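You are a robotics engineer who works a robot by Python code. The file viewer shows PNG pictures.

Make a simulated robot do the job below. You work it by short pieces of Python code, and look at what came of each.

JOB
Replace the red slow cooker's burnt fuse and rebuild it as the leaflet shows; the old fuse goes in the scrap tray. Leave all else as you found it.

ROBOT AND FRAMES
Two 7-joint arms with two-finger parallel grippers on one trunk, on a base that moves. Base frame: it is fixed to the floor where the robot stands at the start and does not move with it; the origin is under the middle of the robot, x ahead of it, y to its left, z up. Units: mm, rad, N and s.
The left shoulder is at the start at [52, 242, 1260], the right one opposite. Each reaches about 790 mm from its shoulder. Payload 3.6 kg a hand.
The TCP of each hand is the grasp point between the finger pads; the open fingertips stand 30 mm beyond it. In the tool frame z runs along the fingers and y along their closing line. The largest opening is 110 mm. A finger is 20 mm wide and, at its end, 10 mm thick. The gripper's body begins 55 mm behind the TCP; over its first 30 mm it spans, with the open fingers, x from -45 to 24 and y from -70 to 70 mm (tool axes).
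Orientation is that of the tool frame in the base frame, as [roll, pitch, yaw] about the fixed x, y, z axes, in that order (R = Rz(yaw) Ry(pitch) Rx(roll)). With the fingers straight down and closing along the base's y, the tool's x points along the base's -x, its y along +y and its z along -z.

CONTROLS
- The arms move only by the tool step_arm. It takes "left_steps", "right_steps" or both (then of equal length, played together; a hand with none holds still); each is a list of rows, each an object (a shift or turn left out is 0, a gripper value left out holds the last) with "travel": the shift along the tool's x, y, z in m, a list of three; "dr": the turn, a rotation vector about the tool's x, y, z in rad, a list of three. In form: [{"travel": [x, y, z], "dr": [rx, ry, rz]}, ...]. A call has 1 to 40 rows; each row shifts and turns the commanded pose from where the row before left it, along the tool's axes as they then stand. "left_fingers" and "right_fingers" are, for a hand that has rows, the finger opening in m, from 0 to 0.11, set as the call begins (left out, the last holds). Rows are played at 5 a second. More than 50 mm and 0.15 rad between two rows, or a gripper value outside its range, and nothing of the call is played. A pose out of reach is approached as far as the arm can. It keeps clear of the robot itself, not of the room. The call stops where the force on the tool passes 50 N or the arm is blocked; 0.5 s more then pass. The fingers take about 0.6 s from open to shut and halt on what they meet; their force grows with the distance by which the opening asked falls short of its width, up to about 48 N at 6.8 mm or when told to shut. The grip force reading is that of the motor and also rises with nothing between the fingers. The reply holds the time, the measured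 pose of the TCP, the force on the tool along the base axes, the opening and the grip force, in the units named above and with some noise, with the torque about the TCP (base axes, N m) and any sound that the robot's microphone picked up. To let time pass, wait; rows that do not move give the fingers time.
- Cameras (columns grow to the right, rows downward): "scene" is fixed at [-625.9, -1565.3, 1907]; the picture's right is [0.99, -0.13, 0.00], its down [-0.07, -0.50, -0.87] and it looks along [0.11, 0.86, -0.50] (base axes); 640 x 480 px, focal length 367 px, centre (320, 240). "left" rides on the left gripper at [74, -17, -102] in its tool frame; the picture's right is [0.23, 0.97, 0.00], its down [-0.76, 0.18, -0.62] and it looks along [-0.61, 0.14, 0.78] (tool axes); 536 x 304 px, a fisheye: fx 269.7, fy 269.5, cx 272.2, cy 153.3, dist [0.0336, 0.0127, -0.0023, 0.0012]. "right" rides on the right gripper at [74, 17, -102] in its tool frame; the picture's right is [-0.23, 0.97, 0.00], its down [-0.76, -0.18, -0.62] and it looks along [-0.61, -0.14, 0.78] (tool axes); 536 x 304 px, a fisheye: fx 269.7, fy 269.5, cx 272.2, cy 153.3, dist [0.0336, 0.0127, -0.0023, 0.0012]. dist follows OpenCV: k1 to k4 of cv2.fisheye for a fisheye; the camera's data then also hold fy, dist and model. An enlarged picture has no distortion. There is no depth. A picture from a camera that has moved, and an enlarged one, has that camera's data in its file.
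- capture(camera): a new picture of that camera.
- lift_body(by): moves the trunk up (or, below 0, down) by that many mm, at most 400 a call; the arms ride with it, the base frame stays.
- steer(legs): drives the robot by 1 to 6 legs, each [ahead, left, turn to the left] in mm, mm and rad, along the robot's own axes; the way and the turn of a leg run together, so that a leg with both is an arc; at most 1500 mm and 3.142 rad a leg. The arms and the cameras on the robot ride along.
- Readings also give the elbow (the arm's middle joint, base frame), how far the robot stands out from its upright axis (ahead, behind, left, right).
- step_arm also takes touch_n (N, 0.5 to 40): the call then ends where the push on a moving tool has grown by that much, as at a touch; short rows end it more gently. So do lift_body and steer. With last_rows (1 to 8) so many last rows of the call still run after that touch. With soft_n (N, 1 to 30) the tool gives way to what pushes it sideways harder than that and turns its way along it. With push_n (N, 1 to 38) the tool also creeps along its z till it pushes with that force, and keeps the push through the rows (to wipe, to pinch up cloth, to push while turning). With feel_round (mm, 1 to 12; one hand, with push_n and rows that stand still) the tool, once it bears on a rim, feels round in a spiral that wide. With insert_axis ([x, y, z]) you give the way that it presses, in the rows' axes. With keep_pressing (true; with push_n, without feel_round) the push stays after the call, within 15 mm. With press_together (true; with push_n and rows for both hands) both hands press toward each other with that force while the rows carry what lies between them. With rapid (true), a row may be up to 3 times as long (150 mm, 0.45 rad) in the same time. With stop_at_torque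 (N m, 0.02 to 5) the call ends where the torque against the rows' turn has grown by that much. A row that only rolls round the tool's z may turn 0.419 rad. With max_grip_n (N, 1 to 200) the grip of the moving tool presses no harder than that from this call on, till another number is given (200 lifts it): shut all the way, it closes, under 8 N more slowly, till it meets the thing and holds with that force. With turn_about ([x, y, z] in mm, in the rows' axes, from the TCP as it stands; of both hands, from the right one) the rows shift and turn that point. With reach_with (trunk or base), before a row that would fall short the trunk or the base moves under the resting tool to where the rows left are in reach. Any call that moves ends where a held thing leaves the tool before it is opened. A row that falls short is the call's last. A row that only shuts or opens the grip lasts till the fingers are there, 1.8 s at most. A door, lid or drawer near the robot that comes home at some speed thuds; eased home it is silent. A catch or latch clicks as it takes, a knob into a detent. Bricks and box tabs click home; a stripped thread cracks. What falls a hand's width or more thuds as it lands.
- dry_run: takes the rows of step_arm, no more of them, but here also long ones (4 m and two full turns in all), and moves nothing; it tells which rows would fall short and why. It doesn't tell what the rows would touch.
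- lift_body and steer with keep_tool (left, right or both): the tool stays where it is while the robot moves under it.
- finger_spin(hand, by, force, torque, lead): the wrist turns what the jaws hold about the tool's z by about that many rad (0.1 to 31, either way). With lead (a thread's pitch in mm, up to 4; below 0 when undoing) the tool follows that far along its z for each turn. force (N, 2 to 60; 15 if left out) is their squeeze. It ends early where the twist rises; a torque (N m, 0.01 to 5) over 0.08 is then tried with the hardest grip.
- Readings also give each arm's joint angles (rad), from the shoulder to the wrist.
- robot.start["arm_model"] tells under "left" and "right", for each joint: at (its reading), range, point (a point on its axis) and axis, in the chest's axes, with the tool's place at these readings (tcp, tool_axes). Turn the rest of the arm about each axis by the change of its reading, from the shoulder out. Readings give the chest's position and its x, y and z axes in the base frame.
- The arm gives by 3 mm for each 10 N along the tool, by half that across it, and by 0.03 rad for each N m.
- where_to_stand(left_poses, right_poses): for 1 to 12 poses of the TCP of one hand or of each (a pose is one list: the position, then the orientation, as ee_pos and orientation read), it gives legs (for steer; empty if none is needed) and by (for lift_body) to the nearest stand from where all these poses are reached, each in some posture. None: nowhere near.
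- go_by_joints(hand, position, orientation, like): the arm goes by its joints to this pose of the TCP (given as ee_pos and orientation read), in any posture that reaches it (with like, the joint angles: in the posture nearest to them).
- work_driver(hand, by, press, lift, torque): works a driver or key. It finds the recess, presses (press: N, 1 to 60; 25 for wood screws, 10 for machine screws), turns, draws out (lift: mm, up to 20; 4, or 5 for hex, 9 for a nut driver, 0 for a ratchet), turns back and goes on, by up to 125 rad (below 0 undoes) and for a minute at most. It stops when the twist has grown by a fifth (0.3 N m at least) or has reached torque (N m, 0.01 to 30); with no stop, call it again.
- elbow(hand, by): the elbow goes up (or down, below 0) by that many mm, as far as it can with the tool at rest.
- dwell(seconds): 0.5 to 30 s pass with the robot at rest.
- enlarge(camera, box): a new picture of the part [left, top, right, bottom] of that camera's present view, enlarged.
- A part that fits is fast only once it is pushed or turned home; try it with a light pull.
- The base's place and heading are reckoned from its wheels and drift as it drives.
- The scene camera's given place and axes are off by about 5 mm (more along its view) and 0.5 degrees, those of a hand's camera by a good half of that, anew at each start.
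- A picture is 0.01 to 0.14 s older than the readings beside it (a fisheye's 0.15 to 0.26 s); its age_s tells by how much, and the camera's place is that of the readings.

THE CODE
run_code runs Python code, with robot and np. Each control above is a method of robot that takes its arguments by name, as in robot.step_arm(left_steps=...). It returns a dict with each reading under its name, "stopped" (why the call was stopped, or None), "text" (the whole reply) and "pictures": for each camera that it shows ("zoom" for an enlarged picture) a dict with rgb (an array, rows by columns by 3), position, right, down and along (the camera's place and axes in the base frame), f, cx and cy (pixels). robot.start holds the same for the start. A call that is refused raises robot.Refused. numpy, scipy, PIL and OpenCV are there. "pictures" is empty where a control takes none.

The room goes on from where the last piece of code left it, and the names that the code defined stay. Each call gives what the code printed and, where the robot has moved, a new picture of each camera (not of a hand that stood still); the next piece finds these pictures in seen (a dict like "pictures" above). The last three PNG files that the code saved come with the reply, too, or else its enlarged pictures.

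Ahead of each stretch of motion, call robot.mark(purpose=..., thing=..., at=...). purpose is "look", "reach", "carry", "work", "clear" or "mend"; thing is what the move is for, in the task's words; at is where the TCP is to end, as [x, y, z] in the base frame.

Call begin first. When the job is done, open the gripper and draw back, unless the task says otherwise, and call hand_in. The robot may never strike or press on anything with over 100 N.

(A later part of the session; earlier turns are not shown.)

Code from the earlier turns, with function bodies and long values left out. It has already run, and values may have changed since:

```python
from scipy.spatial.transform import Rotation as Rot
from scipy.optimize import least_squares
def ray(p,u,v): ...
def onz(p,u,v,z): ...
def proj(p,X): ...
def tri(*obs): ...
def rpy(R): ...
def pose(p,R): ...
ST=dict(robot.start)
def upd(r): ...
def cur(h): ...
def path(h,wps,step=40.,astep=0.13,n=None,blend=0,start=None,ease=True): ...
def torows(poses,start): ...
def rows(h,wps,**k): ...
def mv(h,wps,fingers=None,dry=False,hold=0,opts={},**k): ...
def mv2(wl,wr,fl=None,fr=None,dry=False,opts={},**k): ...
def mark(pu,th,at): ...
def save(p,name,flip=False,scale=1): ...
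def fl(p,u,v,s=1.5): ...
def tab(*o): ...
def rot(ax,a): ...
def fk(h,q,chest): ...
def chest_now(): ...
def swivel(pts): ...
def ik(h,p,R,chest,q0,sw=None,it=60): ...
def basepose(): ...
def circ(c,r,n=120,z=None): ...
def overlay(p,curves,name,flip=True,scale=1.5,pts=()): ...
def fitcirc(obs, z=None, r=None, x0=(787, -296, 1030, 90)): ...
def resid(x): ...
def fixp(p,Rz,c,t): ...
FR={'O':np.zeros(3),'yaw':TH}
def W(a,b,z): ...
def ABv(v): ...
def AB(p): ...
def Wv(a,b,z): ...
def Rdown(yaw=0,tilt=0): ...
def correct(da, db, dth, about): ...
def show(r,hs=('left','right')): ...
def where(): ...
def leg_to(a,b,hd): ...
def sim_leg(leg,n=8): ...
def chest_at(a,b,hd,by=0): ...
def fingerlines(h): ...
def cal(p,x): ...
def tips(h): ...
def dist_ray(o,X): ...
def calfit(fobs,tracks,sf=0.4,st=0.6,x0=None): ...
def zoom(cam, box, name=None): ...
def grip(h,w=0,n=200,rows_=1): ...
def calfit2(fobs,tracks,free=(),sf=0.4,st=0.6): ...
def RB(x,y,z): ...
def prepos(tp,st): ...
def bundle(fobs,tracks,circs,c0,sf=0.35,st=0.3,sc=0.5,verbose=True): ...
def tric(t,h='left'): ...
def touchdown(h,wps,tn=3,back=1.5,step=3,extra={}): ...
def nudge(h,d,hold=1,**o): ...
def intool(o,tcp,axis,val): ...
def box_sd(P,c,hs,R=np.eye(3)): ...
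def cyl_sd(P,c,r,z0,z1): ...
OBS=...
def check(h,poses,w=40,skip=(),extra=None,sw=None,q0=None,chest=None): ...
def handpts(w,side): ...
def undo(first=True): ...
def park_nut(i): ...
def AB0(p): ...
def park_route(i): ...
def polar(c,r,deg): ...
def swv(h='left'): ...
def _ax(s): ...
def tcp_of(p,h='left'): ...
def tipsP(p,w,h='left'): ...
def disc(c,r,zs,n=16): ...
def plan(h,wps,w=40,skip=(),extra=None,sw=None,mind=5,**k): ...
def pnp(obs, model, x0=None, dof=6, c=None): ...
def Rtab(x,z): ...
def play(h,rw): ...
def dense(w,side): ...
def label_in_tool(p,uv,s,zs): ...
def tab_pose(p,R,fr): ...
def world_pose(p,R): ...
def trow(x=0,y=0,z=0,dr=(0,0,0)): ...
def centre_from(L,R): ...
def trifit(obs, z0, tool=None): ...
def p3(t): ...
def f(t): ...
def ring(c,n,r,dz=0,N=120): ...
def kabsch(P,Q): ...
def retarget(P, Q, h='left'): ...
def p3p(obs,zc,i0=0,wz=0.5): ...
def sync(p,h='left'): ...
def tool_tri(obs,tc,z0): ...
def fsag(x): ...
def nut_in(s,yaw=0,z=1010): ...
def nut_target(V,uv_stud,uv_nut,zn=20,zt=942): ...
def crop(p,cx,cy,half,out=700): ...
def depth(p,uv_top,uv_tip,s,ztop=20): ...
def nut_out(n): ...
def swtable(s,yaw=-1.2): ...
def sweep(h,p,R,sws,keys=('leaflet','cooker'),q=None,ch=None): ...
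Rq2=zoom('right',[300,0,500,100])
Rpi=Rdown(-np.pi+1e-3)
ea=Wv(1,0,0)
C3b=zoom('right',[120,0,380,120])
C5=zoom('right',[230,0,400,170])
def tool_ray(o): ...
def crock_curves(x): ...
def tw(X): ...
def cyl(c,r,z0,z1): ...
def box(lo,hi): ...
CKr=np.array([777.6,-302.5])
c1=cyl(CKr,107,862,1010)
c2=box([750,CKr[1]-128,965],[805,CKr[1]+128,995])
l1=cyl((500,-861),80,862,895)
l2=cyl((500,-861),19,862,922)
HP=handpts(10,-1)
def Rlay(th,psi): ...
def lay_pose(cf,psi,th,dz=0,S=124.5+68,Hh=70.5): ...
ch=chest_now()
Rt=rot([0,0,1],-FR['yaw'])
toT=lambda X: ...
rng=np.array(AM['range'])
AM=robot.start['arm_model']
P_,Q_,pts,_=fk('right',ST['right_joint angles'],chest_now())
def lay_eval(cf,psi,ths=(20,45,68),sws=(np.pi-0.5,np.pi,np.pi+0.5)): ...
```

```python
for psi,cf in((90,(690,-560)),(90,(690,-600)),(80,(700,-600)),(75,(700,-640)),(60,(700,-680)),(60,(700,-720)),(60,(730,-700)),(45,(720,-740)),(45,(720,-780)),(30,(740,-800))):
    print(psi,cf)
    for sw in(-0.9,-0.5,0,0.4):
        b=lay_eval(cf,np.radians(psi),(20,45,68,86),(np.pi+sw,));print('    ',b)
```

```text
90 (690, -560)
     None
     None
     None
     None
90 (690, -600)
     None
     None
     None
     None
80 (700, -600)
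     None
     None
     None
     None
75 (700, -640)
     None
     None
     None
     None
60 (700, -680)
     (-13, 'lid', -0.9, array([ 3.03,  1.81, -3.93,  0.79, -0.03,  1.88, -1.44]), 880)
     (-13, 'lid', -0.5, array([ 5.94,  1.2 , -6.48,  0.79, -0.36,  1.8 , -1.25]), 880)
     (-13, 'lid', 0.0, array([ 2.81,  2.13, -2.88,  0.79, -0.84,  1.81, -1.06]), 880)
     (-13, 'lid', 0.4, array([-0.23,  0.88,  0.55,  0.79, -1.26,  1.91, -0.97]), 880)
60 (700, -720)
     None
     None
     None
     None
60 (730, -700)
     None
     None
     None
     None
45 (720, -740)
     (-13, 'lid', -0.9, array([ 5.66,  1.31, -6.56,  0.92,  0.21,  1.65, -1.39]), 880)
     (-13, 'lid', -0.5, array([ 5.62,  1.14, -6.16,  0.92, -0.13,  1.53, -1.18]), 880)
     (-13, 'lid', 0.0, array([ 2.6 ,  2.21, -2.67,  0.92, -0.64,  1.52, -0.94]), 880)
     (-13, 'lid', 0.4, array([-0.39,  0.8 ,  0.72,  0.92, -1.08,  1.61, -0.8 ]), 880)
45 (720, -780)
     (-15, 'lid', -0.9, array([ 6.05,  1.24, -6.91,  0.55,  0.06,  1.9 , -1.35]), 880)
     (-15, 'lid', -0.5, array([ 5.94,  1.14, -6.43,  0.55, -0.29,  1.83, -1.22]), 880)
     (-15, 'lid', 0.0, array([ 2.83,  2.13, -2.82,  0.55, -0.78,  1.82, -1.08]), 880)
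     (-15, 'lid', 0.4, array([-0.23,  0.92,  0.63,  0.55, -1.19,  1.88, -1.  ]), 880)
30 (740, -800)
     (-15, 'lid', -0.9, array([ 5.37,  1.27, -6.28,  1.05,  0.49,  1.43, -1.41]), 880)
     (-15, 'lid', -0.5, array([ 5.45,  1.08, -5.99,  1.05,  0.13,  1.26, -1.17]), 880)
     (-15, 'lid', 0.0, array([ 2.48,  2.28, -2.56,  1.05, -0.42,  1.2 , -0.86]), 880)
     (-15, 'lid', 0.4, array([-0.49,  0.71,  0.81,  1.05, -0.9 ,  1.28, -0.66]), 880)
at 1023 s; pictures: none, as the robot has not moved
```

```python
sh_=fk('right',ST['right_joint angles'],ch)[2][1];print('shoulder',AB(sh_))
def quick(cf,psi,thm):
    p,R=lay_pose(cf,psi,np.radians(thm));wr=p-190*R[:,2];L=np.linalg.norm(wr-sh_)
    if L>605: return None
    H=toT(p+HP@R.T);A=toT(np.linspace(wr,p-120*R[:,2],3))
    C=disc(cf,93,(862,935),20)
    dd={k:min(f(H).min(),f(A).min()-52,f(C).min()) for k,f in OBS.items()}
    return min(dd.values())
out=[]
for thm in(86,78):
  cands=[]
  for psi in range(-40,100,10):
    for a in range(480,800,30):
      for b in range(-1090,-520,30):
        v=quick((a,b),np.radians(psi),thm)
        if v is not None and v>15: cands.append((psi,a,b,round(v)))
  print(thm,len(cands))
  for c_ in cands[::max(1,len(cands)//45)]:
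    rr=[lay_eval(c_[1:3],np.radians(c_[0]),(30,60,thm),(np.pi+sw,)) for sw in(-0.5,0.1)]
    if all(rr) and rr[0][0]>10: print('  ',c_,rr[0][:2],rr[1][:2],rr[1][3])
```

```text
shoulder [ 258.241 -547.241 1258.52 ]
86 114
   (-40, 480, -1090, 17) (71, 'lid') (71, 'lid') [ 2.22  3.02 -2.14  1.62 -2.04 -0.37  1.6 ]
   (-40, 510, -1090, 17) (46, 'lid') (46, 'lid') [ 2.22  2.95 -2.18  1.62 -1.77 -0.39  1.36]
   (-40, 540, -1090, 17) (25, 'lid') (25, 'lid') [ 2.23  2.87 -2.23  1.61 -4.89  0.42  4.1 ]
   (-30, 480, -1090, 17) (102, 'lid') (102, 'lid') [ 2.22  2.98 -2.06  1.42  0.07  0.54 -0.96]
   (-30, 510, -1090, 17) (78, 'lid') (78, 'lid') [ 2.23  2.92 -2.1   1.44  0.23  0.48 -1.08]
   (-30, 540, -1090, 17) (57, 'lid') (57, 'lid') [ 2.24  2.85 -2.15  1.43 -2.51 -0.44  2.15]
   (-30, 570, -1090, 17) (38, 'lid') (38, 'lid') [ 2.25  2.78 -2.19  1.42 -2.33 -0.41  1.97]
   (-20, 480, -1090, 17) (132, 'rags') (132, 'rags') [ 2.23  2.87 -2.01  1.16 -0.3   0.89 -0.79]
   (-20, 510, -1090, 17) (110, 'lid') (110, 'lid') [ 2.24  2.82 -2.05  1.18 -0.23  0.81 -0.81]
   (-20, 540, -1090, 17) (88, 'lid') (88, 'lid') [ 2.25  2.77 -2.09  1.19 -0.14  0.74 -0.83]
   (-20, 570, -1090, 17) (70, 'lid') (70, 'lid') [ 2.27  2.71 -2.13  1.19 -0.05  0.68 -0.87]
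   (-20, 600, -1090, 17) (56, 'lid') (56, 'lid') [ 2.29  2.65 -2.17  1.17  0.04  0.63 -0.92]
   (-10, 480, -1060, 28) (128, 'lid') (128, 'lid') [ 2.24  2.81 -1.99  1.   -0.52  1.2  -0.81]
   (-10, 510, -1060, 26) (115, 'lid') (115, 'lid') [ 2.25  2.77 -2.03  1.03 -0.45  1.11 -0.79]
   (-10, 540, -1060, 31) (98, 'lid') (98, 'lid') [ 2.26  2.73 -2.07  1.05 -0.39  1.03 -0.79]
   (-10, 570, -1060, 38) (77, 'lid') (77, 'lid') [ 2.28  2.67 -2.11  1.05 -0.33  0.96 -0.79]
   (-10, 600, -1060, 47) (61, 'lid') (61, 'lid') [ 2.3   2.62 -2.15  1.04 -0.26  0.9  -0.8 ]
   (-10, 630, -1030, 21) (21, 'lid') (21, 'lid') [ 2.3   2.63 -2.2   1.21 -0.14  0.73 -0.84]
   (0, 480, -1060, 28) (120, 'rags') (120, 'rags') [ 2.34  2.51 -2.02  0.39 -0.8   1.79 -1.05]
   (0, 540, -1060, 31) (68, 'rags') (68, 'rags') [ 2.36  2.49 -2.09  0.53 -0.65  1.56 -0.94]
   (0, 600, -1060, 45) (45, 'rags') (45, 'rags') [ 2.43  2.4  -2.2   0.53 -0.55  1.43 -0.9 ]
   (0, 630, -1060, 45) (45, 'rags') (45, 'rags') [ 2.49  2.33 -2.27  0.47 -0.51  1.4  -0.9 ]
   (0, 630, -1000, 19) (26, 'lid') (26, 'lid') [ 2.32  2.58 -2.19  1.07 -0.38  1.01 -0.79]
   (0, 660, -1030, 45) (45, 'lid') (45, 'lid') [ 2.41  2.42 -2.26  0.8  -0.38  1.12 -0.82]
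   (10, 630, -1000, 19) (56, 'lid') (56, 'lid') [ 2.45  2.37 -2.25  0.57 -0.63  1.52 -0.92]
   (10, 660, -970, 19) (19, 'lid') (19, 'lid') [ 2.41  2.43 -2.26  0.85 -0.52  1.26 -0.83]
   (10, 690, -970, 16) (16, 'lid') (16, 'lid') [ 2.47  2.36 -2.33  0.78 -0.47  1.24 -0.83]
   (20, 780, -910, 17) (17, 'lid') (17, 'lid') [-0.14  1.03  0.29  0.3  -0.55  1.53 -0.95]
   (60, 750, -550, 17) (17, 'lid') (17, 'lid') [-0.28  0.98  0.14  1.22 -0.62  1.22 -0.79]
   (60, 780, -610, 27) (27, 'lid') (27, 'lid') [ 0.04  1.03 -0.07  0.78 -0.74  1.58 -0.92]
   (60, 780, -550, 31) (28, 'leaflet') (19, 'leaflet') [-0.09  1.02 -0.03  1.08 -0.6   1.27 -0.81]
   (70, 720, -580, 21) (21, 'lid') (21, 'lid') [-0.08  1.02  0.03  0.9  -0.88  1.71 -0.97]
   (70, 750, -610, 43) (20, 'leaflet') (20, 'leaflet') [ 0.5   0.99 -0.45  0.25 -1.11  2.17 -1.29]
   (70, 750, -550, 40) (40, 'leaflet') (32, 'leaflet') [ 0.09  1.03 -0.16  0.86 -0.81  1.63 -0.93]
   (80, 660, -550, 17) (17, 'lid') (17, 'lid') [-0.17  1.    0.1   1.02 -1.01  1.82 -1.01]
   (80, 690, -550, 33) (33, 'lid') (33, 'lid') [ 0.06  1.03 -0.11  0.84 -1.02  1.89 -1.06]
   (90, 630, -550, 26) (25, 'leaflet') (25, 'leaflet') [ 0.02  1.03 -0.07  0.86 -1.23  2.13 -1.21]
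78 501
   (-40, 480, -1090, 17) (72, 'lid') (72, 'lid') [ 2.13  2.99 -2.07  1.73 -4.5   0.13  3.9 ]
   (-40, 630, -1060, 15) (15, 'lid') (15, 'lid') [ 2.21  2.6  -2.29  1.72 -3.93  0.58  3.22]
   (-30, 480, -1090, 17) (102, 'lid') (102, 'lid') [ 2.13  2.95 -2.    1.55 -0.23  0.32 -0.48]
   (-30, 630, -1090, 17) (28, 'lid') (28, 'lid') [ 2.21  2.59 -2.18  1.48 -1.46 -0.14  1.08]
   (-30, 720, -1000, 18) (18, 'lid') (18, 'lid') [ 2.29  2.43 -2.4   1.67 -3.93  0.54  3.25]
   (-20, 570, -1060, 38) (49, 'lid') (49, 'lid') [ 2.16  2.77 -2.07  1.48 -0.26  0.37 -0.46]
   (-10, 570, -1060, 38) (78, 'lid') (78, 'lid') [ 2.18  2.67 -2.04  1.22 -0.49  0.76 -0.47]
   (-10, 660, -1000, 19) (19, 'lid') (19, 'lid') [ 2.21  2.6  -2.18  1.46 -0.25  0.37 -0.47]
   (-10, 720, -970, 18) (18, 'lid') (18, 'lid') [ 2.26  2.48 -2.28  1.49  0.15  0.19 -0.75]
   (-10, 750, -820, 19) (19, 'leaflet') (19, 'leaflet') [ 2.29  2.44 -2.54  1.93 -4.01  0.48  3.22]
   (0, 480, -1090, 17) (105, 'rags') (105, 'rags') [ 2.26  2.42 -1.97  0.36 -0.87  1.7  -0.9 ]
   (0, 690, -970, 19) (19, 'lid') (19, 'lid') [ 2.25  2.49 -2.2   1.32 -0.41  0.59 -0.45]
   (10, 660, -970, 21) (25, 'lid') (25, 'lid') [ 2.27  2.44 -2.16  1.07 -0.61  1.04 -0.56]
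   (10, 720, -760, 19) (19, 'lid') (19, 'lid') [ 2.23  2.55 -2.42  1.88 -3.19 -0.15  2.62]
   (10, 750, -730, 22) (13, 'leaflet') (13, 'leaflet') [ 2.28  2.45 -2.52  1.9  -1.79 -0.08  1.21]
   (20, 660, -970, 21) (51, 'lid') (51, 'lid') [ 2.44  2.22 -2.27  0.57 -0.8   1.55 -0.8 ]
   (20, 720, -730, 19) (19, 'lid') (19, 'lid') [ 2.25  2.5  -2.41  1.8  -0.49  0.39 -0.37]
   (30, 720, -760, 16) (16, 'lid') (16, 'lid') [ 2.31  2.4  -2.35  1.48 -0.64  0.85 -0.46]
   (30, 750, -670, 39) (24, 'leaflet') (24, 'leaflet') [-0.79  0.79  0.63  1.72 -0.52  0.48 -0.38]
   (40, 720, -820, 19) (19, 'lid') (19, 'lid') [ 2.56  2.16 -2.47  0.81 -0.85  1.53 -0.77]
   (40, 750, -700, 28) (28, 'lid') (28, 'lid') [-0.7   0.89  0.64  1.39 -0.66  0.94 -0.5 ]
   (40, 780, -640, 48) (42, 'leaflet') (41, 'leaflet') [-0.61  0.95  0.49  1.5  -0.57  0.7  -0.43]
   (50, 690, -760, 17) (17, 'lid') (17, 'lid') [ 2.51  2.19 -2.45  0.97 -0.93  1.59 -0.79]
   (50, 720, -640, 38) (38, 'lid') (38, 'lid') [-0.69  0.89  0.61  1.46 -0.75  1.04 -0.52]
   (60, 690, -640, 25) (25, 'lid') (25, 'lid') [ 2.51  2.2  -2.55  1.31 -0.88  1.37 -0.66]
   (60, 750, -700, 39) (39, 'lid') (39, 'lid') [-0.06  1.12  0.11  0.65 -0.98  1.78 -0.92]
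   (70, 720, -580, 60) (55, 'leaflet') (44, 'leaflet') [-0.27  1.08  0.22  1.15 -0.9   1.47 -0.71]
   (80, 660, -580, 46) (33, 'leaflet') (33, 'leaflet') [-0.33  1.07  0.28  1.15 -1.06  1.72 -0.85]
   (90, 660, -610, 51) (51, 'lid') (47, 'leaflet') [ 0.28  1.12 -0.25  0.61 -1.44  2.33 -1.33]
at 1023 s; pictures: none, as the robot has not moved
```

```python
def dist_curve(o,X):
    O,d=tool_ray(o);v=X-O;return np.linalg.norm(v-np.outer(v@d,d),axis=1).min()
def cc(x,r,h,N=2000):
    Rm=Rot.from_rotvec([x[3],0,x[4]]).as_matrix();t=np.linspace(0,2*np.pi,N)
    return (np.stack([r*np.cos(t),np.full_like(t,h),r*np.sin(t)],1)+[0,0,x[1]-25])@Rm.T+[x[0],x[2],25]
bot=[fl(C5,u,v,2) for u,v in((283,213),(240,260),(205,335),(182,440),(171,600),(175,800),(195,950),(228,1068))]+[fl(C3b,u,v,2) for u,v in((148,935),(75,850),(35,720),(17,520))]
top=[fl(C5,u,v,2) for u,v in((872,500),(910,690),(975,1040))]+[fl(C3b,u,v,2) for u,v in((528,755),(543,900),(539,943))]
low=[fl(C5,u,v,2) for u,v in((683,450),(735,760),(788,1065))]+[fl(C3b,u,v,2) for u,v in((420,830),(444,975))]
def f(x):
    B,T,L=cc(x,x[5],x[6]),cc(x,92,0),cc(x,92,x[7])
    return [dist_curve(o,B) for o in bot]+[dist_curve(o,T) for o in top]+[dist_curve(o,L) for o in low]+[0.5*(x[1]-124.5),0.5*(x[0]+2.5),0.7*(x[2]+5)]
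s=least_squares(f,[-2.5,124.5,-5,-0.03,0,74,77,19],x_scale=[1,1,1,.01,.01,1,1,1],diff_step=1e-2);print(s.x.round(3),np.round(s.fun,1))
x=s.x
overlay(C3b,[tw(cc(x,92,0,200)),tw(cc(x,92,x[7],200)),tw(cc(x,x[5],x[6],200)),tw(cc(x,x[5],x[7],200))],'o.png',scale=2)
```

```text
[ -1.435 124.094  -3.957   0.021   0.031  75.742  75.751  18.2  ] [ 0.2  0.8  0.2  0.6  0.6  0.8  0.5  0.5  0.2  0.9  0.2  0.3  0.1  0.1  0.4  0.2  0.3  0.1  0.1  0.2  0.3  0.3  0.7 -0.2  0.5  0.7]
at 1023 s; pictures: o.png
```

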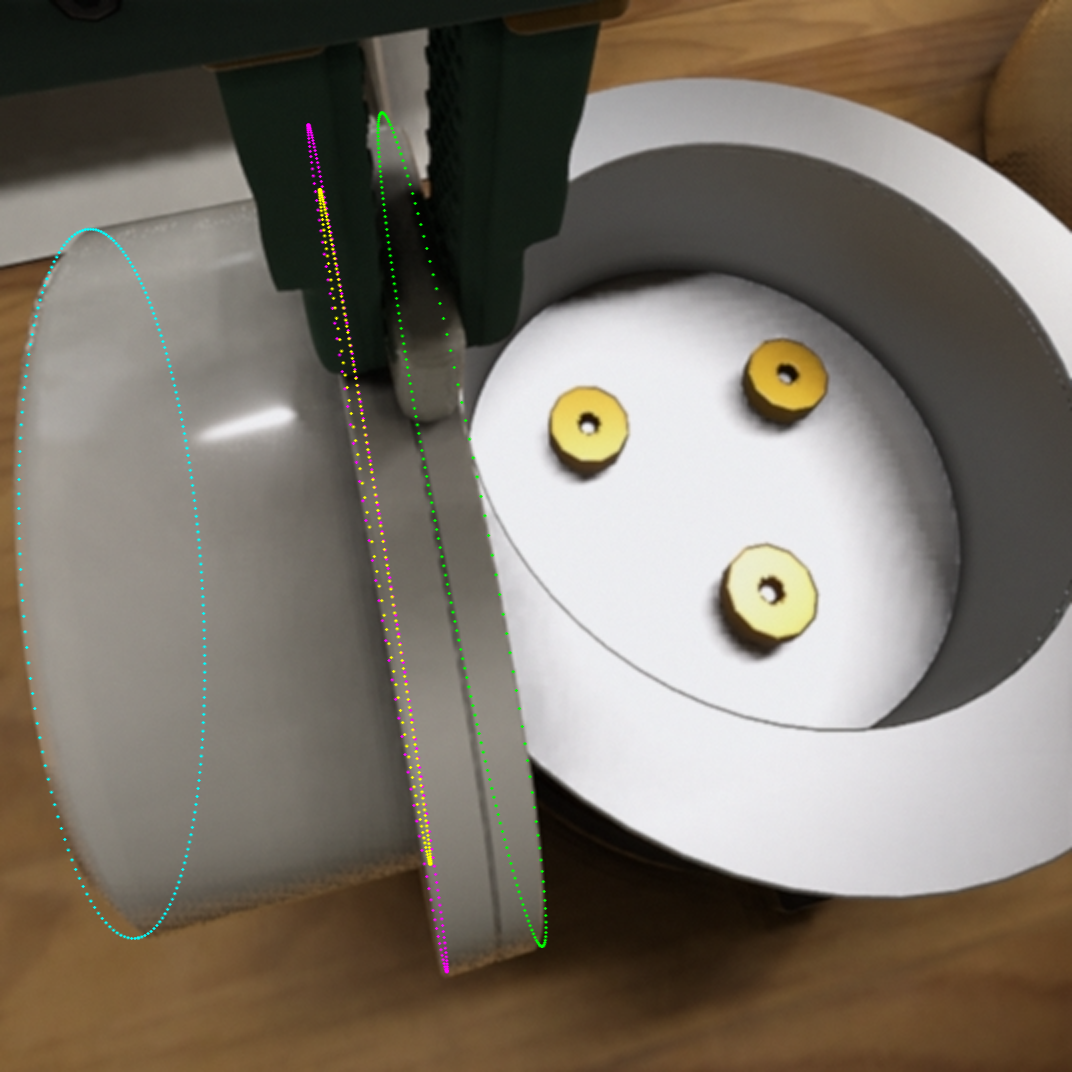

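```python
def lay_pose(cf,psi,th,dz=0,S=199.7,Hh=70.5):
    d=np.array([np.cos(psi),np.sin(psi),0]);Z=np.array([0,0,1.])
    sh=d*np.sin(th)-Z*np.cos(th);hh=-d*np.cos(th)-Z*np.sin(th)
    Pv=np.array([cf[0],cf[1],862.])+75.7*d
    return W(*(Pv-S*sh-Hh*hh+dz*Z)),Rlay(th,psi)
x0=[-1.5,124,-4.5,0,0]
exh=np.vstack([cc(x0,92,0,24),cc(x0,92,18,24),cc(x0,75.7,75,24),[[xx,yy,237] for xx in(-22,20) for yy in(-4.5,5)]])
for psi,cf in((70,(720,-585)),(70,(735,-585)),(65,(735,-585)),(75,(710,-580)),(65,(750,-590)),(60,(760,-590))):
    print(psi,cf,[lay_eval(cf,np.radians(psi),(40,60,75,84),(np.pi+sw,)) for sw in(-0.5,0,0.4)])
```

```text
70 (720, -585) [(34, 'lid', -0.5, array([ 3.19,  1.85, -3.77,  0.95, -0.29,  1.63, -1.18]), 889), (34, 'lid', 0.0, array([-0.13,  1.08, -0.  ,  0.95, -0.78,  1.64, -0.95]), 889), (14, 'leaflet', 0.4, array([-0.08,  0.91,  0.31,  0.95, -1.21,  1.76, -0.83]), 889)]
70 (735, -585) [(41, 'lid', -0.5, array([ 3.38,  1.87, -3.95,  0.86, -0.29,  1.67, -1.18]), 889), (41, 'lid', 0.0, array([ 0.  ,  1.09, -0.13,  0.86, -0.78,  1.68, -0.97]), 889), (16, 'leaflet', 0.4, array([ 0.02,  0.93,  0.23,  0.86, -1.21,  1.78, -0.86]), 889)]
65 (735, -585) [(30, 'lid', -0.5, array([ 6.19,  1.3 , -6.77,  1.05, -0.16,  1.47, -1.15]), 889), (30, 'lid', 0.0, array([-0.23,  1.07,  0.07,  1.05, -0.68,  1.47, -0.88]), 889), (13, 'leaflet', 0.4, array([-0.15,  0.88,  0.36,  1.05, -1.12,  1.58, -0.73]), 889)]
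75 (710, -580) [(39, 'lid', -0.5, array([ 3.39,  1.88, -3.96,  0.84, -0.4 ,  1.78, -1.23]), 889), (39, 'lid', 0.0, array([ 0.02,  1.09, -0.14,  0.84, -0.88,  1.8 , -1.03]), 889), (13, 'leaflet', 0.4, array([ 0.03,  0.94,  0.22,  0.84, -1.3 ,  1.92, -0.94]), 889)]
65 (750, -590) [(36, 'lid', -0.5, array([ 3.25,  1.85, -3.83,  0.94, -0.18,  1.53, -1.15]), 889), (36, 'lid', 0.0, array([-0.1 ,  1.09, -0.04,  0.94, -0.69,  1.52, -0.9 ]), 889), (17, 'leaflet', 0.4, array([-0.06,  0.91,  0.29,  0.94, -1.13,  1.63, -0.77]), 889)]
60 (760, -590) [(31, 'lid', -0.5, array([ 3.06,  1.83, -3.65,  1.07, -0.05,  1.36, -1.13]), 889), (31, 'lid', 0.0, array([-0.23,  1.07,  0.07,  1.07, -0.59,  1.34, -0.84]), 889), (15, 'leaflet', 0.4, array([-0.16,  0.88,  0.35,  1.07, -1.05,  1.45, -0.67]), 889)]
at 1023 s; pictures: none, as the robot has not moved
```

```python
OBS['table']=box([355,-1500,700],[1000,1000,862])
CF=(735,-585);PSI=np.radians(70)
pc,Rc=cur('right');a0=AB(pc)
wps1=[(W(a0[0],a0[1]-14,a0[2]+7),Rlay(-0.01,np.pi/2)),(W(775,-470,1142),Rlay(0.0,np.pi/2)),(W(750,-570,1135),Rlay(np.radians(18),np.radians(80))),lay_pose(CF,PSI,np.radians(40),dz=14)]
print([AB(w[0]).round() for w in wps1])
ps_,st=path('right',wps1,step=14,astep=0.06,blend=25)
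for i in(0,1,2,3,5,8,12,16,20,len(ps_)-1):
    if i<len(ps_):
        p,R=ps_[i];C=toT(p+exh@R.T);print(i,AB(p).round(),{k:round(float(OBS[k](C).min())) for k in('cooker','table','leaflet')})
print(plan('right',wps1,10,extra=exh,step=14,astep=0.06,blend=25,skip=('cooker',)))
allw=wps1+[lay_pose(CF,PSI,np.radians(t)) for t in(40,50,60,70,78,84)]
rr=robot.dry_run(right_steps=rows('right',allw,step=45,astep=0.14));print(rr['text'])
```

```text
[array([ 782., -407., 1140.]), array([ 775., -470., 1142.]), array([ 750., -570., 1135.]), array([ 735., -584., 1074.])]
0 [ 782. -399. 1136.] {'cooker': -9, 'table': 37, 'leaflet': 158}
1 [ 781. -408. 1138.] {'cooker': -4, 'table': 39, 'leaflet': 157}
2 [ 780. -422. 1140.] {'cooker': 10, 'table': 41, 'leaflet': 155}
3 [ 778. -438. 1141.] {'cooker': 26, 'table': 42, 'leaflet': 153}
5 [ 775. -465. 1141.] {'cooker': 43, 'table': 42, 'leaflet': 150}
8 [ 767. -504. 1140.] {'cooker': 58, 'table': 41, 'leaflet': 145}
12 [ 754. -553. 1136.] {'cooker': 69, 'table': 44, 'leaflet': 137}
16 [ 744. -575. 1111.] {'cooker': 56, 'table': 35, 'leaflet': 144}
20 [ 736. -583. 1078.] {'cooker': 24, 'table': 16, 'leaflet': 157}
21 [ 735. -584. 1074.] {'cooker': 21, 'table': 14, 'leaflet': 158}
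clear: {'leaflet/arm': (42, 21), 'table/hand': (14, 21)} of 22 sw -2.95 qend [ 0.32  1.37 -0.15  1.59 -1.65  1.36  0.36]
22 every row is in reach
True
every row is in reach
at 1023 s; pictures: scene
```

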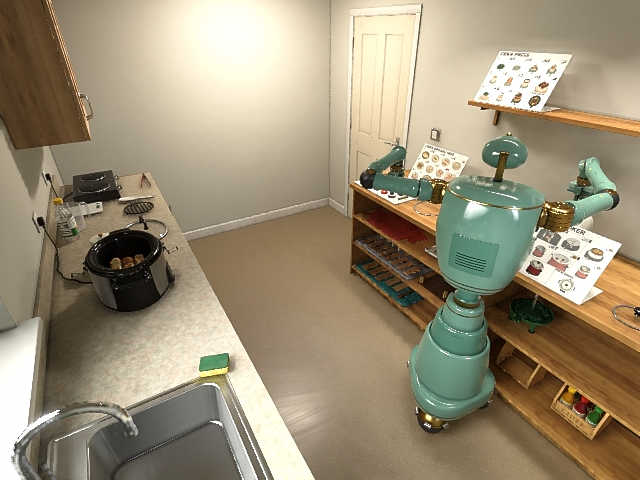

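```python
mark('mend','crock',lay_pose(CF,PSI,np.radians(84))[0])
r=mv('right',wps1[:2],step=12,astep=0.05,blend=10,hold=2);print(swv('right'))
C6=zoom('right',[120,0,420,150]);save(C6,'z.png',True,2)
```

```text
t 1026.0 stopped: None
  right abz [ 775.7 -472.8 1139.3] zax [ 0.006  0.029 -1.   ] yax [-0.001 -1.    -0.029] F [-0.2  0.4 -8.8] M [ 0.26 -0.02  0.01] w 9.6 gf 48.0 elb [ 554. -655. 1268.] q [ 1.68  0.88 -1.36  1.23 -2.4   2.21  0.  ]
  | right joints allow a turn about the tool's z of: [3.142, -3.142]
  | stops so far: 2, the hardest at 66 N
-2.956813990107867
at 1026 s; pictures: scene, right, z.png
```

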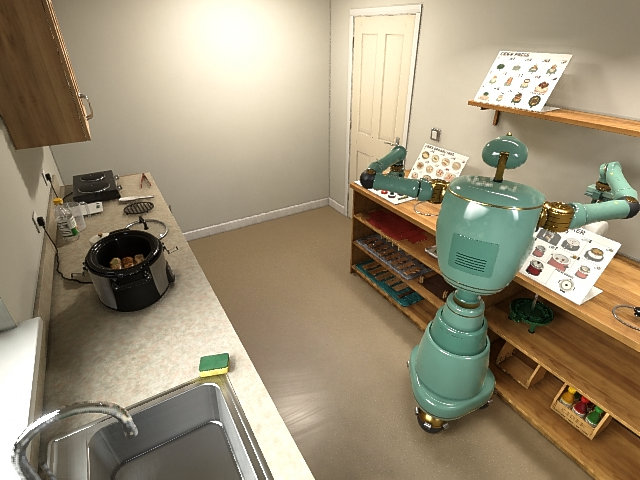

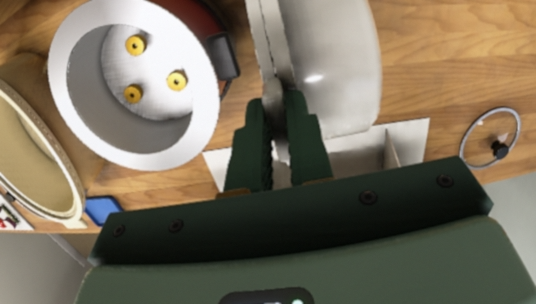

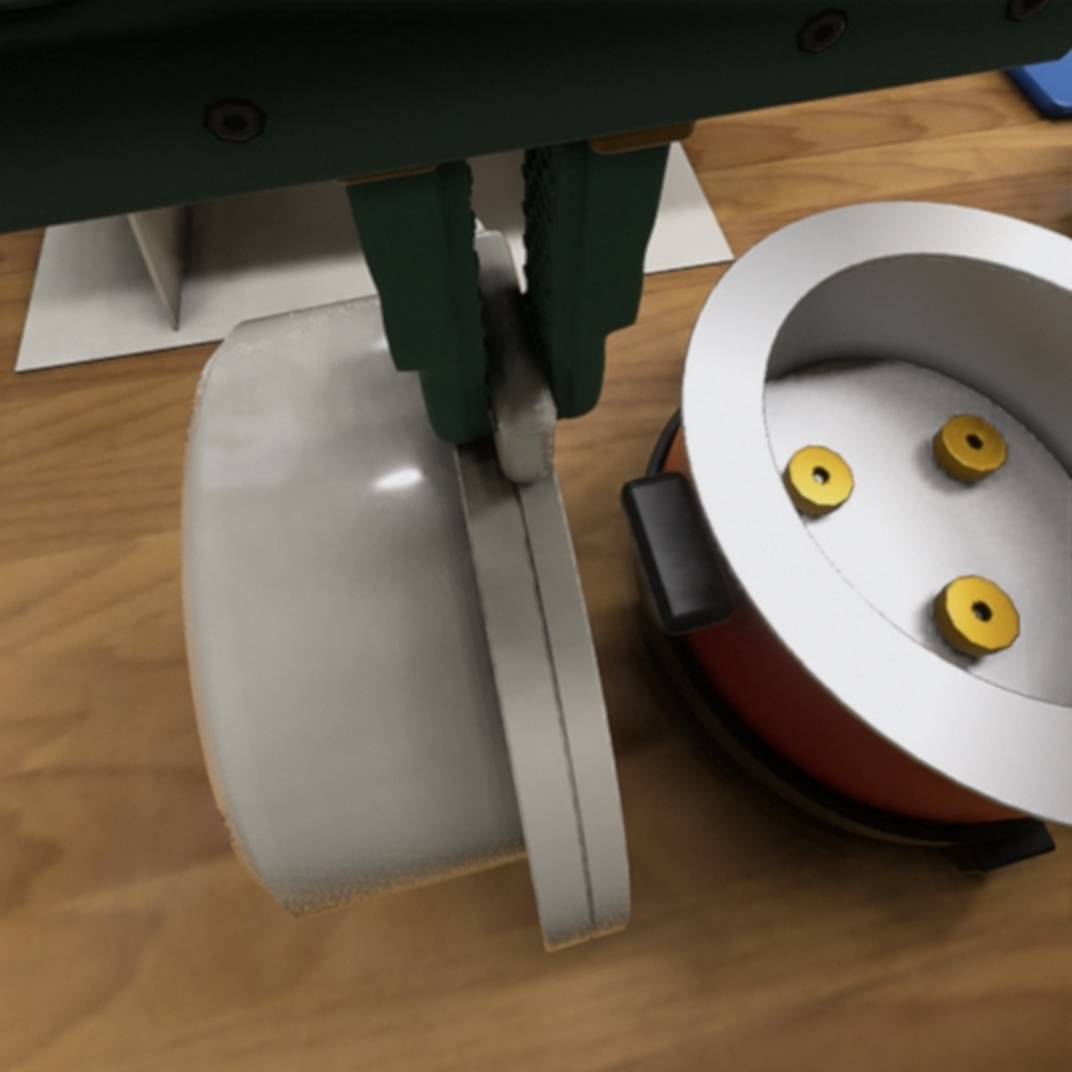

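```python
print('nuts',trifit([fl(C6,u,v,2) for u,v in((975,442),(981,610),(820,476))],947)[:3])
print('leaflet flap',AB(onz(*fl(C6,15,372,2),863)),AB(onz(*fl(C6,735,260,2),863)))
wps=wps1[2:]
ok=plan('right',wps,10,extra=exh,step=14,astep=0.06,blend=25);print(ok)
if ok:
    r=mv('right',wps,step=14,astep=0.06,blend=25,hold=2);print(swv('right'))
    C7=zoom('right',[120,0,420,150]);tc=tcp_of(C7,'right')
    overlay(C7,[tw(cc(x0,92,0,200)),tw(cc(x0,92,18,200)),tw(cc(x0,75.7,75.7,200))],'o.png',scale=2)
```

```text
nuts (array([ 778.3, -304.4,  949.4]), array([ 118.8,   -0.7, -119.9]), array([-0.37, -0.59,  0.94]))
leaflet flap [ 579.574 -703.9    863.   ] [ 589.337 -283.131  863.   ]
clear: {'leaflet/arm': (42, 15), 'cooker/hand': (21, 15), 'table/hand': (14, 15)} of 16 sw -2.96 qend [ 0.32  1.38 -0.16  1.59 -1.64  1.35  0.36]
16 every row is in reach
True
t 1029.9 stopped: None
  right abz [ 734.1 -585.1 1073.5] zax [ 0.213  0.59  -0.779] yax [-0.266 -0.732 -0.627] F [-0.1  0.7 -8.5] M [-0.39  0.14 -0.02] w 9.6 gf 48.3 elb [ 426. -809. 1243.] q [ 1.01  1.51 -1.    1.6  -1.43  1.19  0.37]
  | right joints allow a turn about the tool's z of: [2.618, -3.316]
  | stops so far: 2, the hardest at 66 N
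3.113198516111515
at 1030 s; pictures: scene, right, o.png
```

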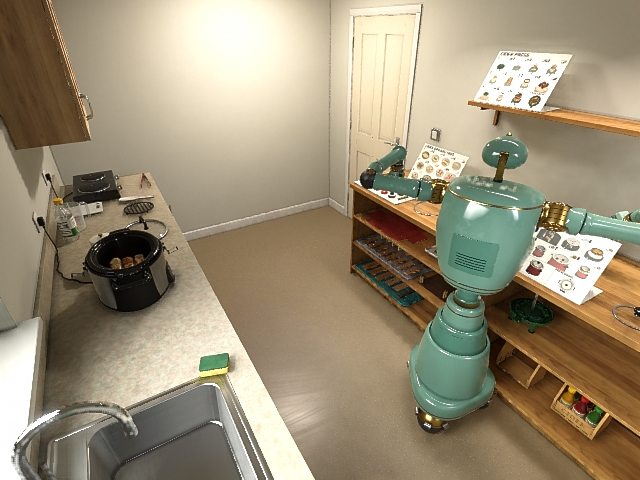

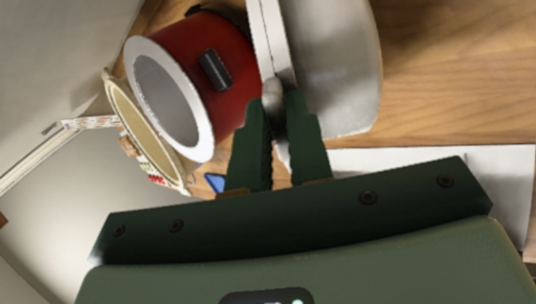

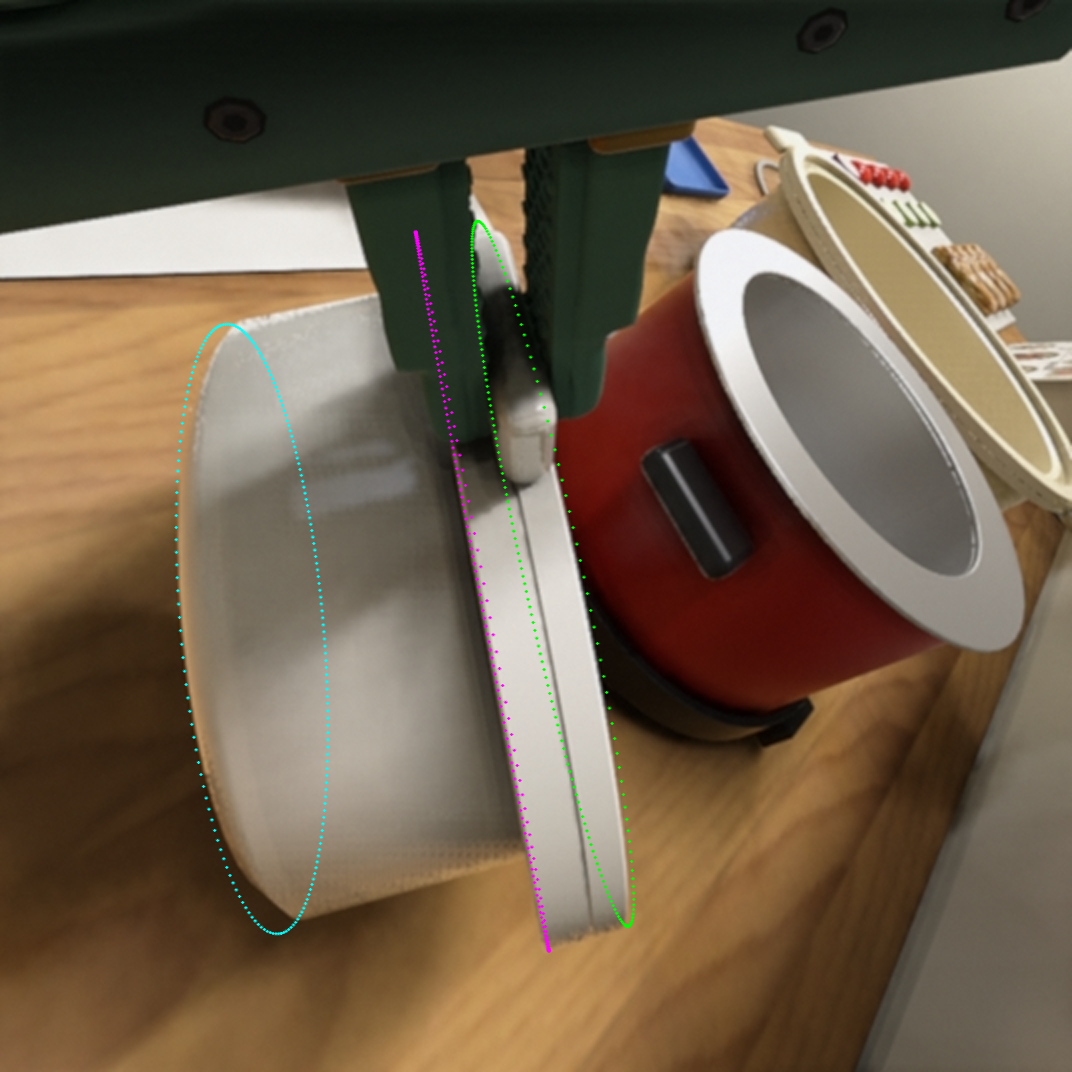

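```python
pc,Rc=cur('right')
r=touchdown('right',[(pc-np.array([0,0,24.]),Rc)],tn=3,back=0,step=3)
r=upd(robot.dwell(seconds=0.5));print(ABv(r['right_mean force']),ABv(r['right_moment']),AB(r['right_ee_pos']))
pc,Rc=cur('right');print('pivot',AB(pc+Rc@np.array([-1.5,70.5,199.7])))
```

```text
t 1032.2 stopped: stopped in row 8 (right hand): the force on the tool changed by as much as was asked; the commanded pose now lies on the row's line, as far along as the tool got
  right abz [ 735.4 -584.2 1053.3] zax [ 0.216  0.6   -0.77 ] yax [-0.266 -0.723 -0.638] F [ 0.3  0.5 -7. ] M [-0.34  0.08 -0.01] w 9.6 gf 48.1 elb [ 429. -811. 1240.] q [ 0.97  1.51 -1.02  1.58 -1.37  1.12  0.34]
  | right joints allow a turn about the tool's z of: [2.618, -3.316]
  | stops so far: 2, the hardest at 66 N
  | stopped in row 8 (right hand): the force on the tool changed by as much as was asked; the commanded pose now lies on the row's line, as far along as the tool got
[ 0.279  0.388 -7.56 ] [-0.329  0.098 -0.03 ] [ 735.416 -584.184 1053.3  ]
pivot [ 758.463 -514.822  854.528]
at 1033 s; pictures: scene, right
```

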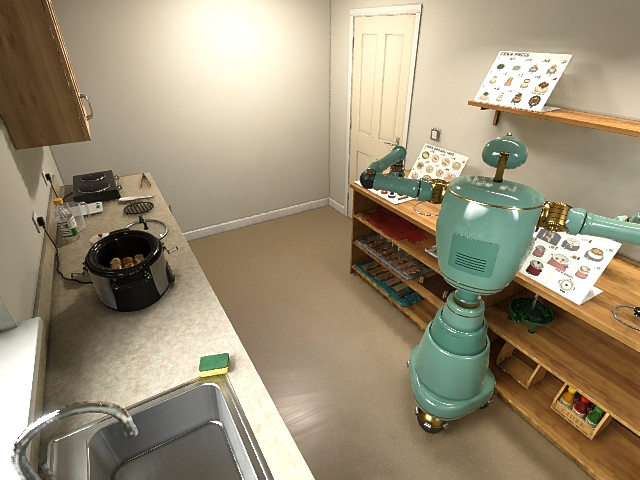

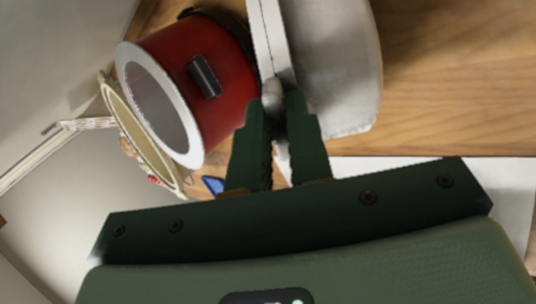

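```python
pv=AB(pc+Rc@np.array([-1.5,70.5,199.7]));dvec=np.array([np.cos(PSI),np.sin(PSI)]);CF=pv[:2]-75.7*dvec+np.array([1.4,-0.5])*1.0;print(CF,AB(lay_pose(CF,PSI,np.radians(39.6),-7.5)[0]))
dzf=lambda t:float(np.interp(t,[40,50,60,70,78,84,90],[-8.7,-8.7,-8,-6.5,-5,-4,-2.5]))
wps=[lay_pose(CF,PSI,np.radians(t),dzf(t)) for t in(42,46,50,54,58,62)]
ok=plan('right',wps,10,step=10,astep=0.045,skip=('table',));print(ok)
if ok:
    r=mv('right',wps,step=10,astep=0.045,hold=2);print(swv('right'),ABv(r['right_mean force']))
```

```text
[ 733.972 -586.457] [ 734.905 -583.894 1053.31 ]
clear: {'leaflet/arm': (40, 3)} of 10 sw 3.07 qend [-0.44  1.33  0.28  1.38 -0.88  1.15 -0.34]
10 every row is in reach
True
t 1035.3 stopped: None
  right abz [ 710.9 -650.3 1009.5] zax [ 0.306  0.835 -0.457] yax [-0.152 -0.431 -0.89 ] F [ 1.2  1.1 -1.5] M [ 0.31 -0.31 -0.14] w 9.6 gf 47.7 elb [ 406. -821. 1249.] q [ 0.77  1.6  -1.27  1.38 -0.31  1.05 -0.67]
  | right joints allow a turn about the tool's z of: [3.665, -2.269]
  | stops so far: 2, the hardest at 66 N
2.643320201576147 [ 0.858  0.804 -1.56 ]
at 1035 s; pictures: scene, right
```

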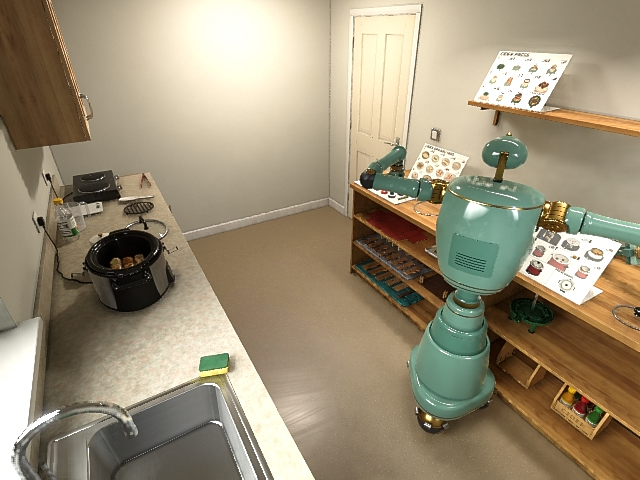

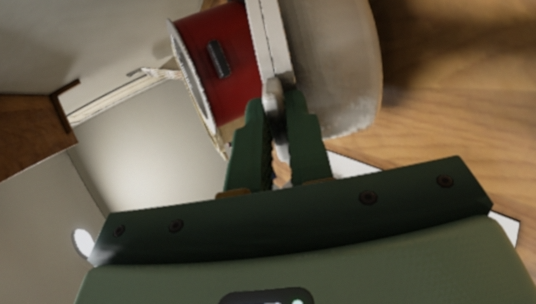

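```python
pc,Rc=cur('right');print('pivot',AB(pc+Rc@np.array([-1.5,70.5,199.7])))
dz0=AB(pc+Rc@np.array([-1.5,70.5,199.7]))[2]-862
dzg=lambda t:float(np.interp(t,[63,66,74,84],[dz0,dz0+1.8,dz0+3.0,dz0+4.5]))
wps=[lay_pose(CF,PSI,np.radians(t),dzg(t)) for t in(66,70,74,78,81,84)]
ok=plan('right',wps,10,step=10,astep=0.045,mind=8);print(ok)
```

```text
pivot [ 759.891 -513.332  855.585]
clear: {'lid/hand': (44, 9), 'lid/arm': (39, 9), 'table/hand': (25, 9), 'table/arm': (51, 9)} of 10 sw 2.64 qend [ 0.23  1.27 -0.79  0.85 -0.3   1.67 -1.18]
10 every row is in reach
True
at 1035 s; pictures: scene
```

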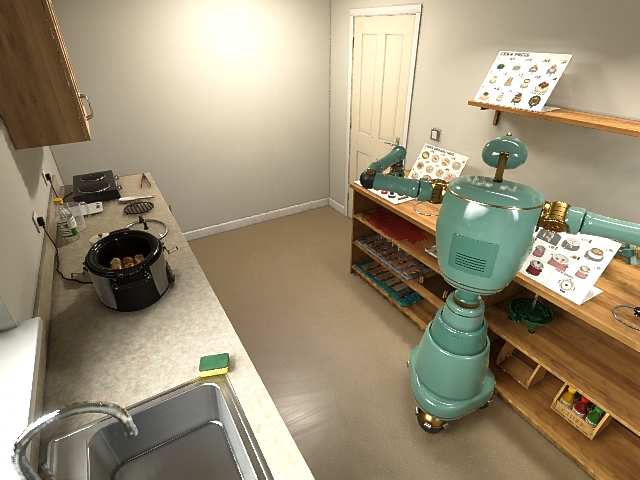

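```python
r=mv('right',wps,step=10,astep=0.045,hold=2);print(swv('right'),ABv(r['right_mean force']))
pc,Rc=cur('right');print('pivot',AB(pc+Rc@np.array([-1.5,70.5,199.7])),'near edge',AB(pc+Rc@np.array([-1.5,70.5,48.3])),'theta',np.degrees(np.arccos(-Rc[2,2])))
C8=zoom('right',[120,0,536,304]);save(C8,'z.png',True,2)
```

```text
t 1038.4 stopped: None
  right abz [ 694.9 -696.7  951.4] zax [ 0.335  0.936 -0.113] yax [-0.046 -0.104 -0.994] F [-0.8 -1.2 -0.6] M [ 0.34 -0.07  0.07] w 9.6 gf 48.3 elb [ 431. -792. 1166.] q [ 0.58  1.32 -1.37  0.85 -0.07  1.73 -1.3 ]
  | right joints allow a turn about the tool's z of: [4.363, -1.745]
  | stops so far: 2, the hardest at 66 N
2.3787270236742413 [-0.401 -0.365 -1.18 ]
pivot [ 757.107 -516.655  858.808] near edge [ 706.435 -658.295  875.91 ] theta 83.51411574496005
at 1038 s; pictures: scene, right, z.png
```

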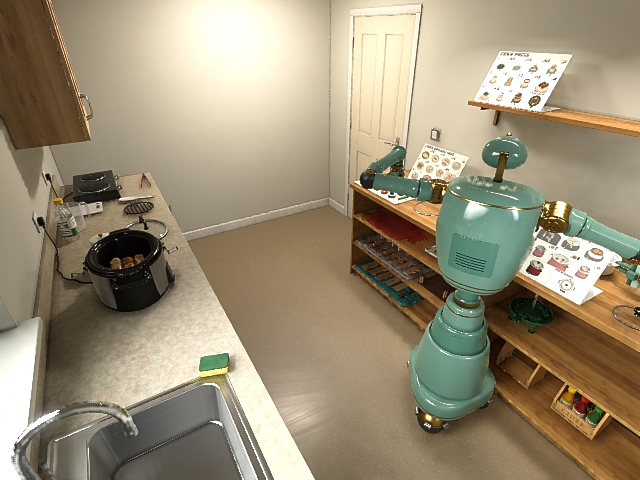

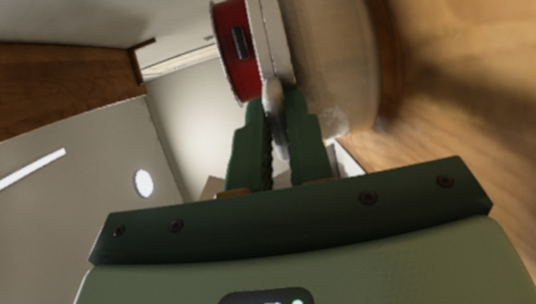

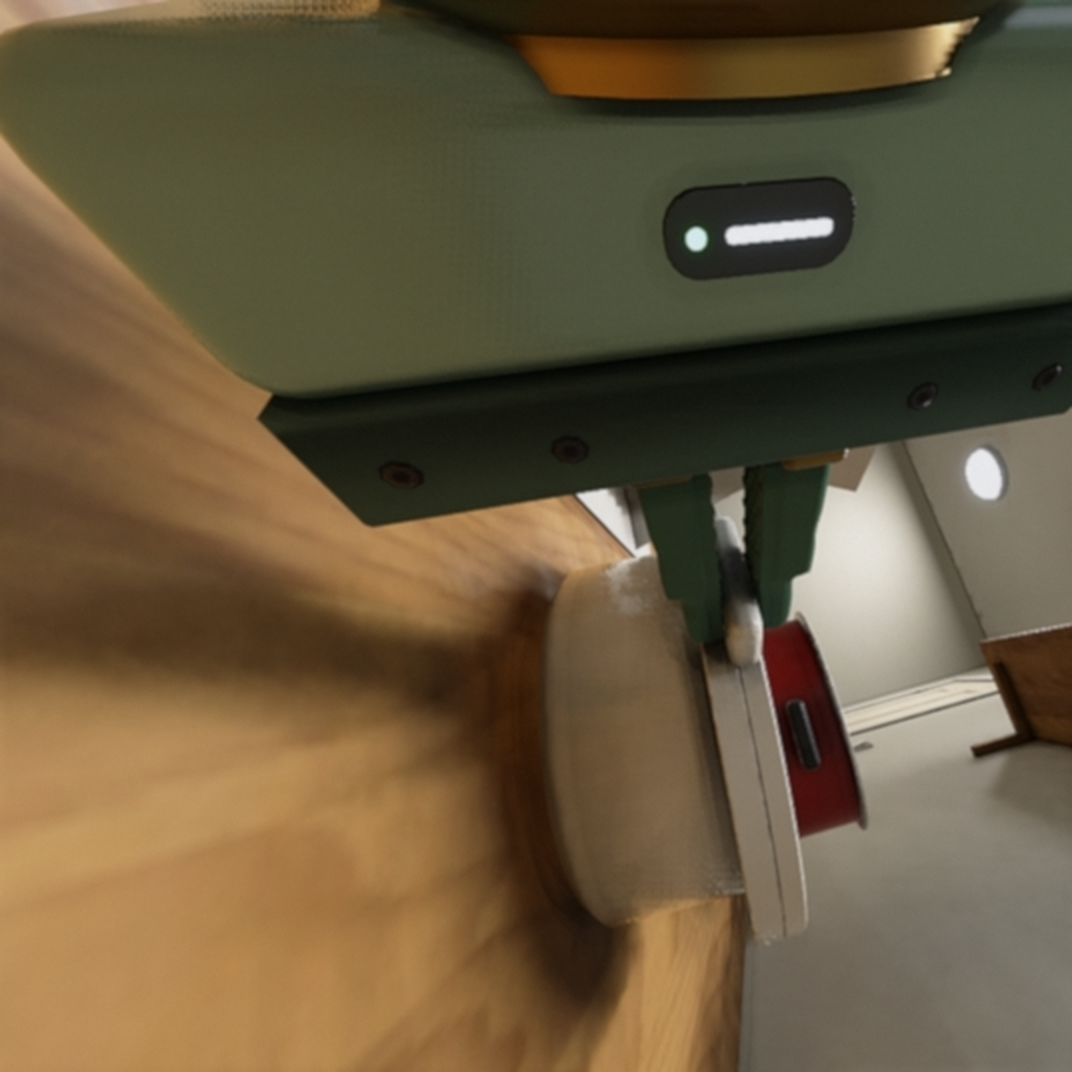

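```python
pv=AB(pc+Rc@np.array([-1.5,70.5,199.7]));CF=pv[:2]-75.7*dvec+np.array([1.4,-0.5]);dz0=pv[2]-862
wps=[lay_pose(CF,PSI,np.radians(86.5),dz0+1.5)]
ok=plan('right',wps,10,step=5,astep=0.02,mind=8);print(ok)
if ok:
    r=mv('right',wps,step=5,astep=0.02,hold=1)
    for w in(16,23,31):
        r=upd(robot.step_arm(right_steps=[trow(0,0,-1.7)],right_fingers=w/1000));show(r,('right',))
    C9=zoom('right',[120,0,536,304]);save(C9,'z.png',True,2)
```

```text
clear: {'lid/hand': (39, 3), 'lid/arm': (25, 3), 'table/hand': (14, 3), 'table/arm': (37, 3)} of 4 sw 2.38 qend [ 0.54  1.25 -1.34  0.73 -0.1   1.85 -1.36]
4 every row is in reach
True
t 1039.6 stopped: None
  right abz [ 691.2 -698.5  943.4] zax [ 0.341  0.938 -0.062] yax [-0.015 -0.061 -0.998] F [-1.3 -1.3 -1.3] M [ 0.24 -0.03  0.06] w 9.6 gf 47.8 elb [ 433. -784. 1152.] q [ 0.55  1.26 -1.36  0.76 -0.08  1.83 -1.38]
  | right joints allow a turn about the tool's z of: [4.538, -1.745]
  | stops so far: 2, the hardest at 66 N
t 1040.5 stopped: None
  right abz [ 690.4 -699.5  939.6] zax [ 0.341  0.938 -0.06 ] yax [-0.014 -0.059 -0.998] F [ 0.4 -1.1 -3. ] M [-0.02  0.02  0.04] w 15.9 gf 1.0 elb [ 434. -785. 1146.] q [ 0.54  1.25 -1.36  0.74 -0.09  1.85 -1.38]
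  | right joints allow a turn about the tool's z of: [4.538, -1.745]
  | stops so far: 2, the hardest at 66 N
t 1041.3 stopped: None
  right abz [ 691.4 -701.   940.2] zax [ 0.341  0.938 -0.062] yax [-0.017 -0.06  -0.998] F [ 0.4  1.7 -4.2] M [0.05 0.03 0.03] w 23.3 gf 1.5 elb [ 434. -781. 1148.] q [ 0.54  1.25 -1.36  0.74 -0.09  1.85 -1.38]
  | right joints allow a turn about the tool's z of: [4.538, -1.745]
  | stops so far: 2, the hardest at 66 N
t 1042.1 stopped: None
  right abz [ 688.8 -703.6  942.3] zax [ 0.343  0.937 -0.062] yax [-0.017 -0.06  -0.998] F [ 0.  -0.4  0. ] M [0.02 0.01 0.04] w 31.6 gf 0.1 elb [ 436. -781. 1146.] q [ 0.54  1.25 -1.36  0.73 -0.09  1.86 -1.38]
  | right joints allow a turn about the tool's z of: [4.538, -1.745]
  | stops so far: 2, the hardest at 66 N
at 1042 s; pictures: scene, right, z.png
```

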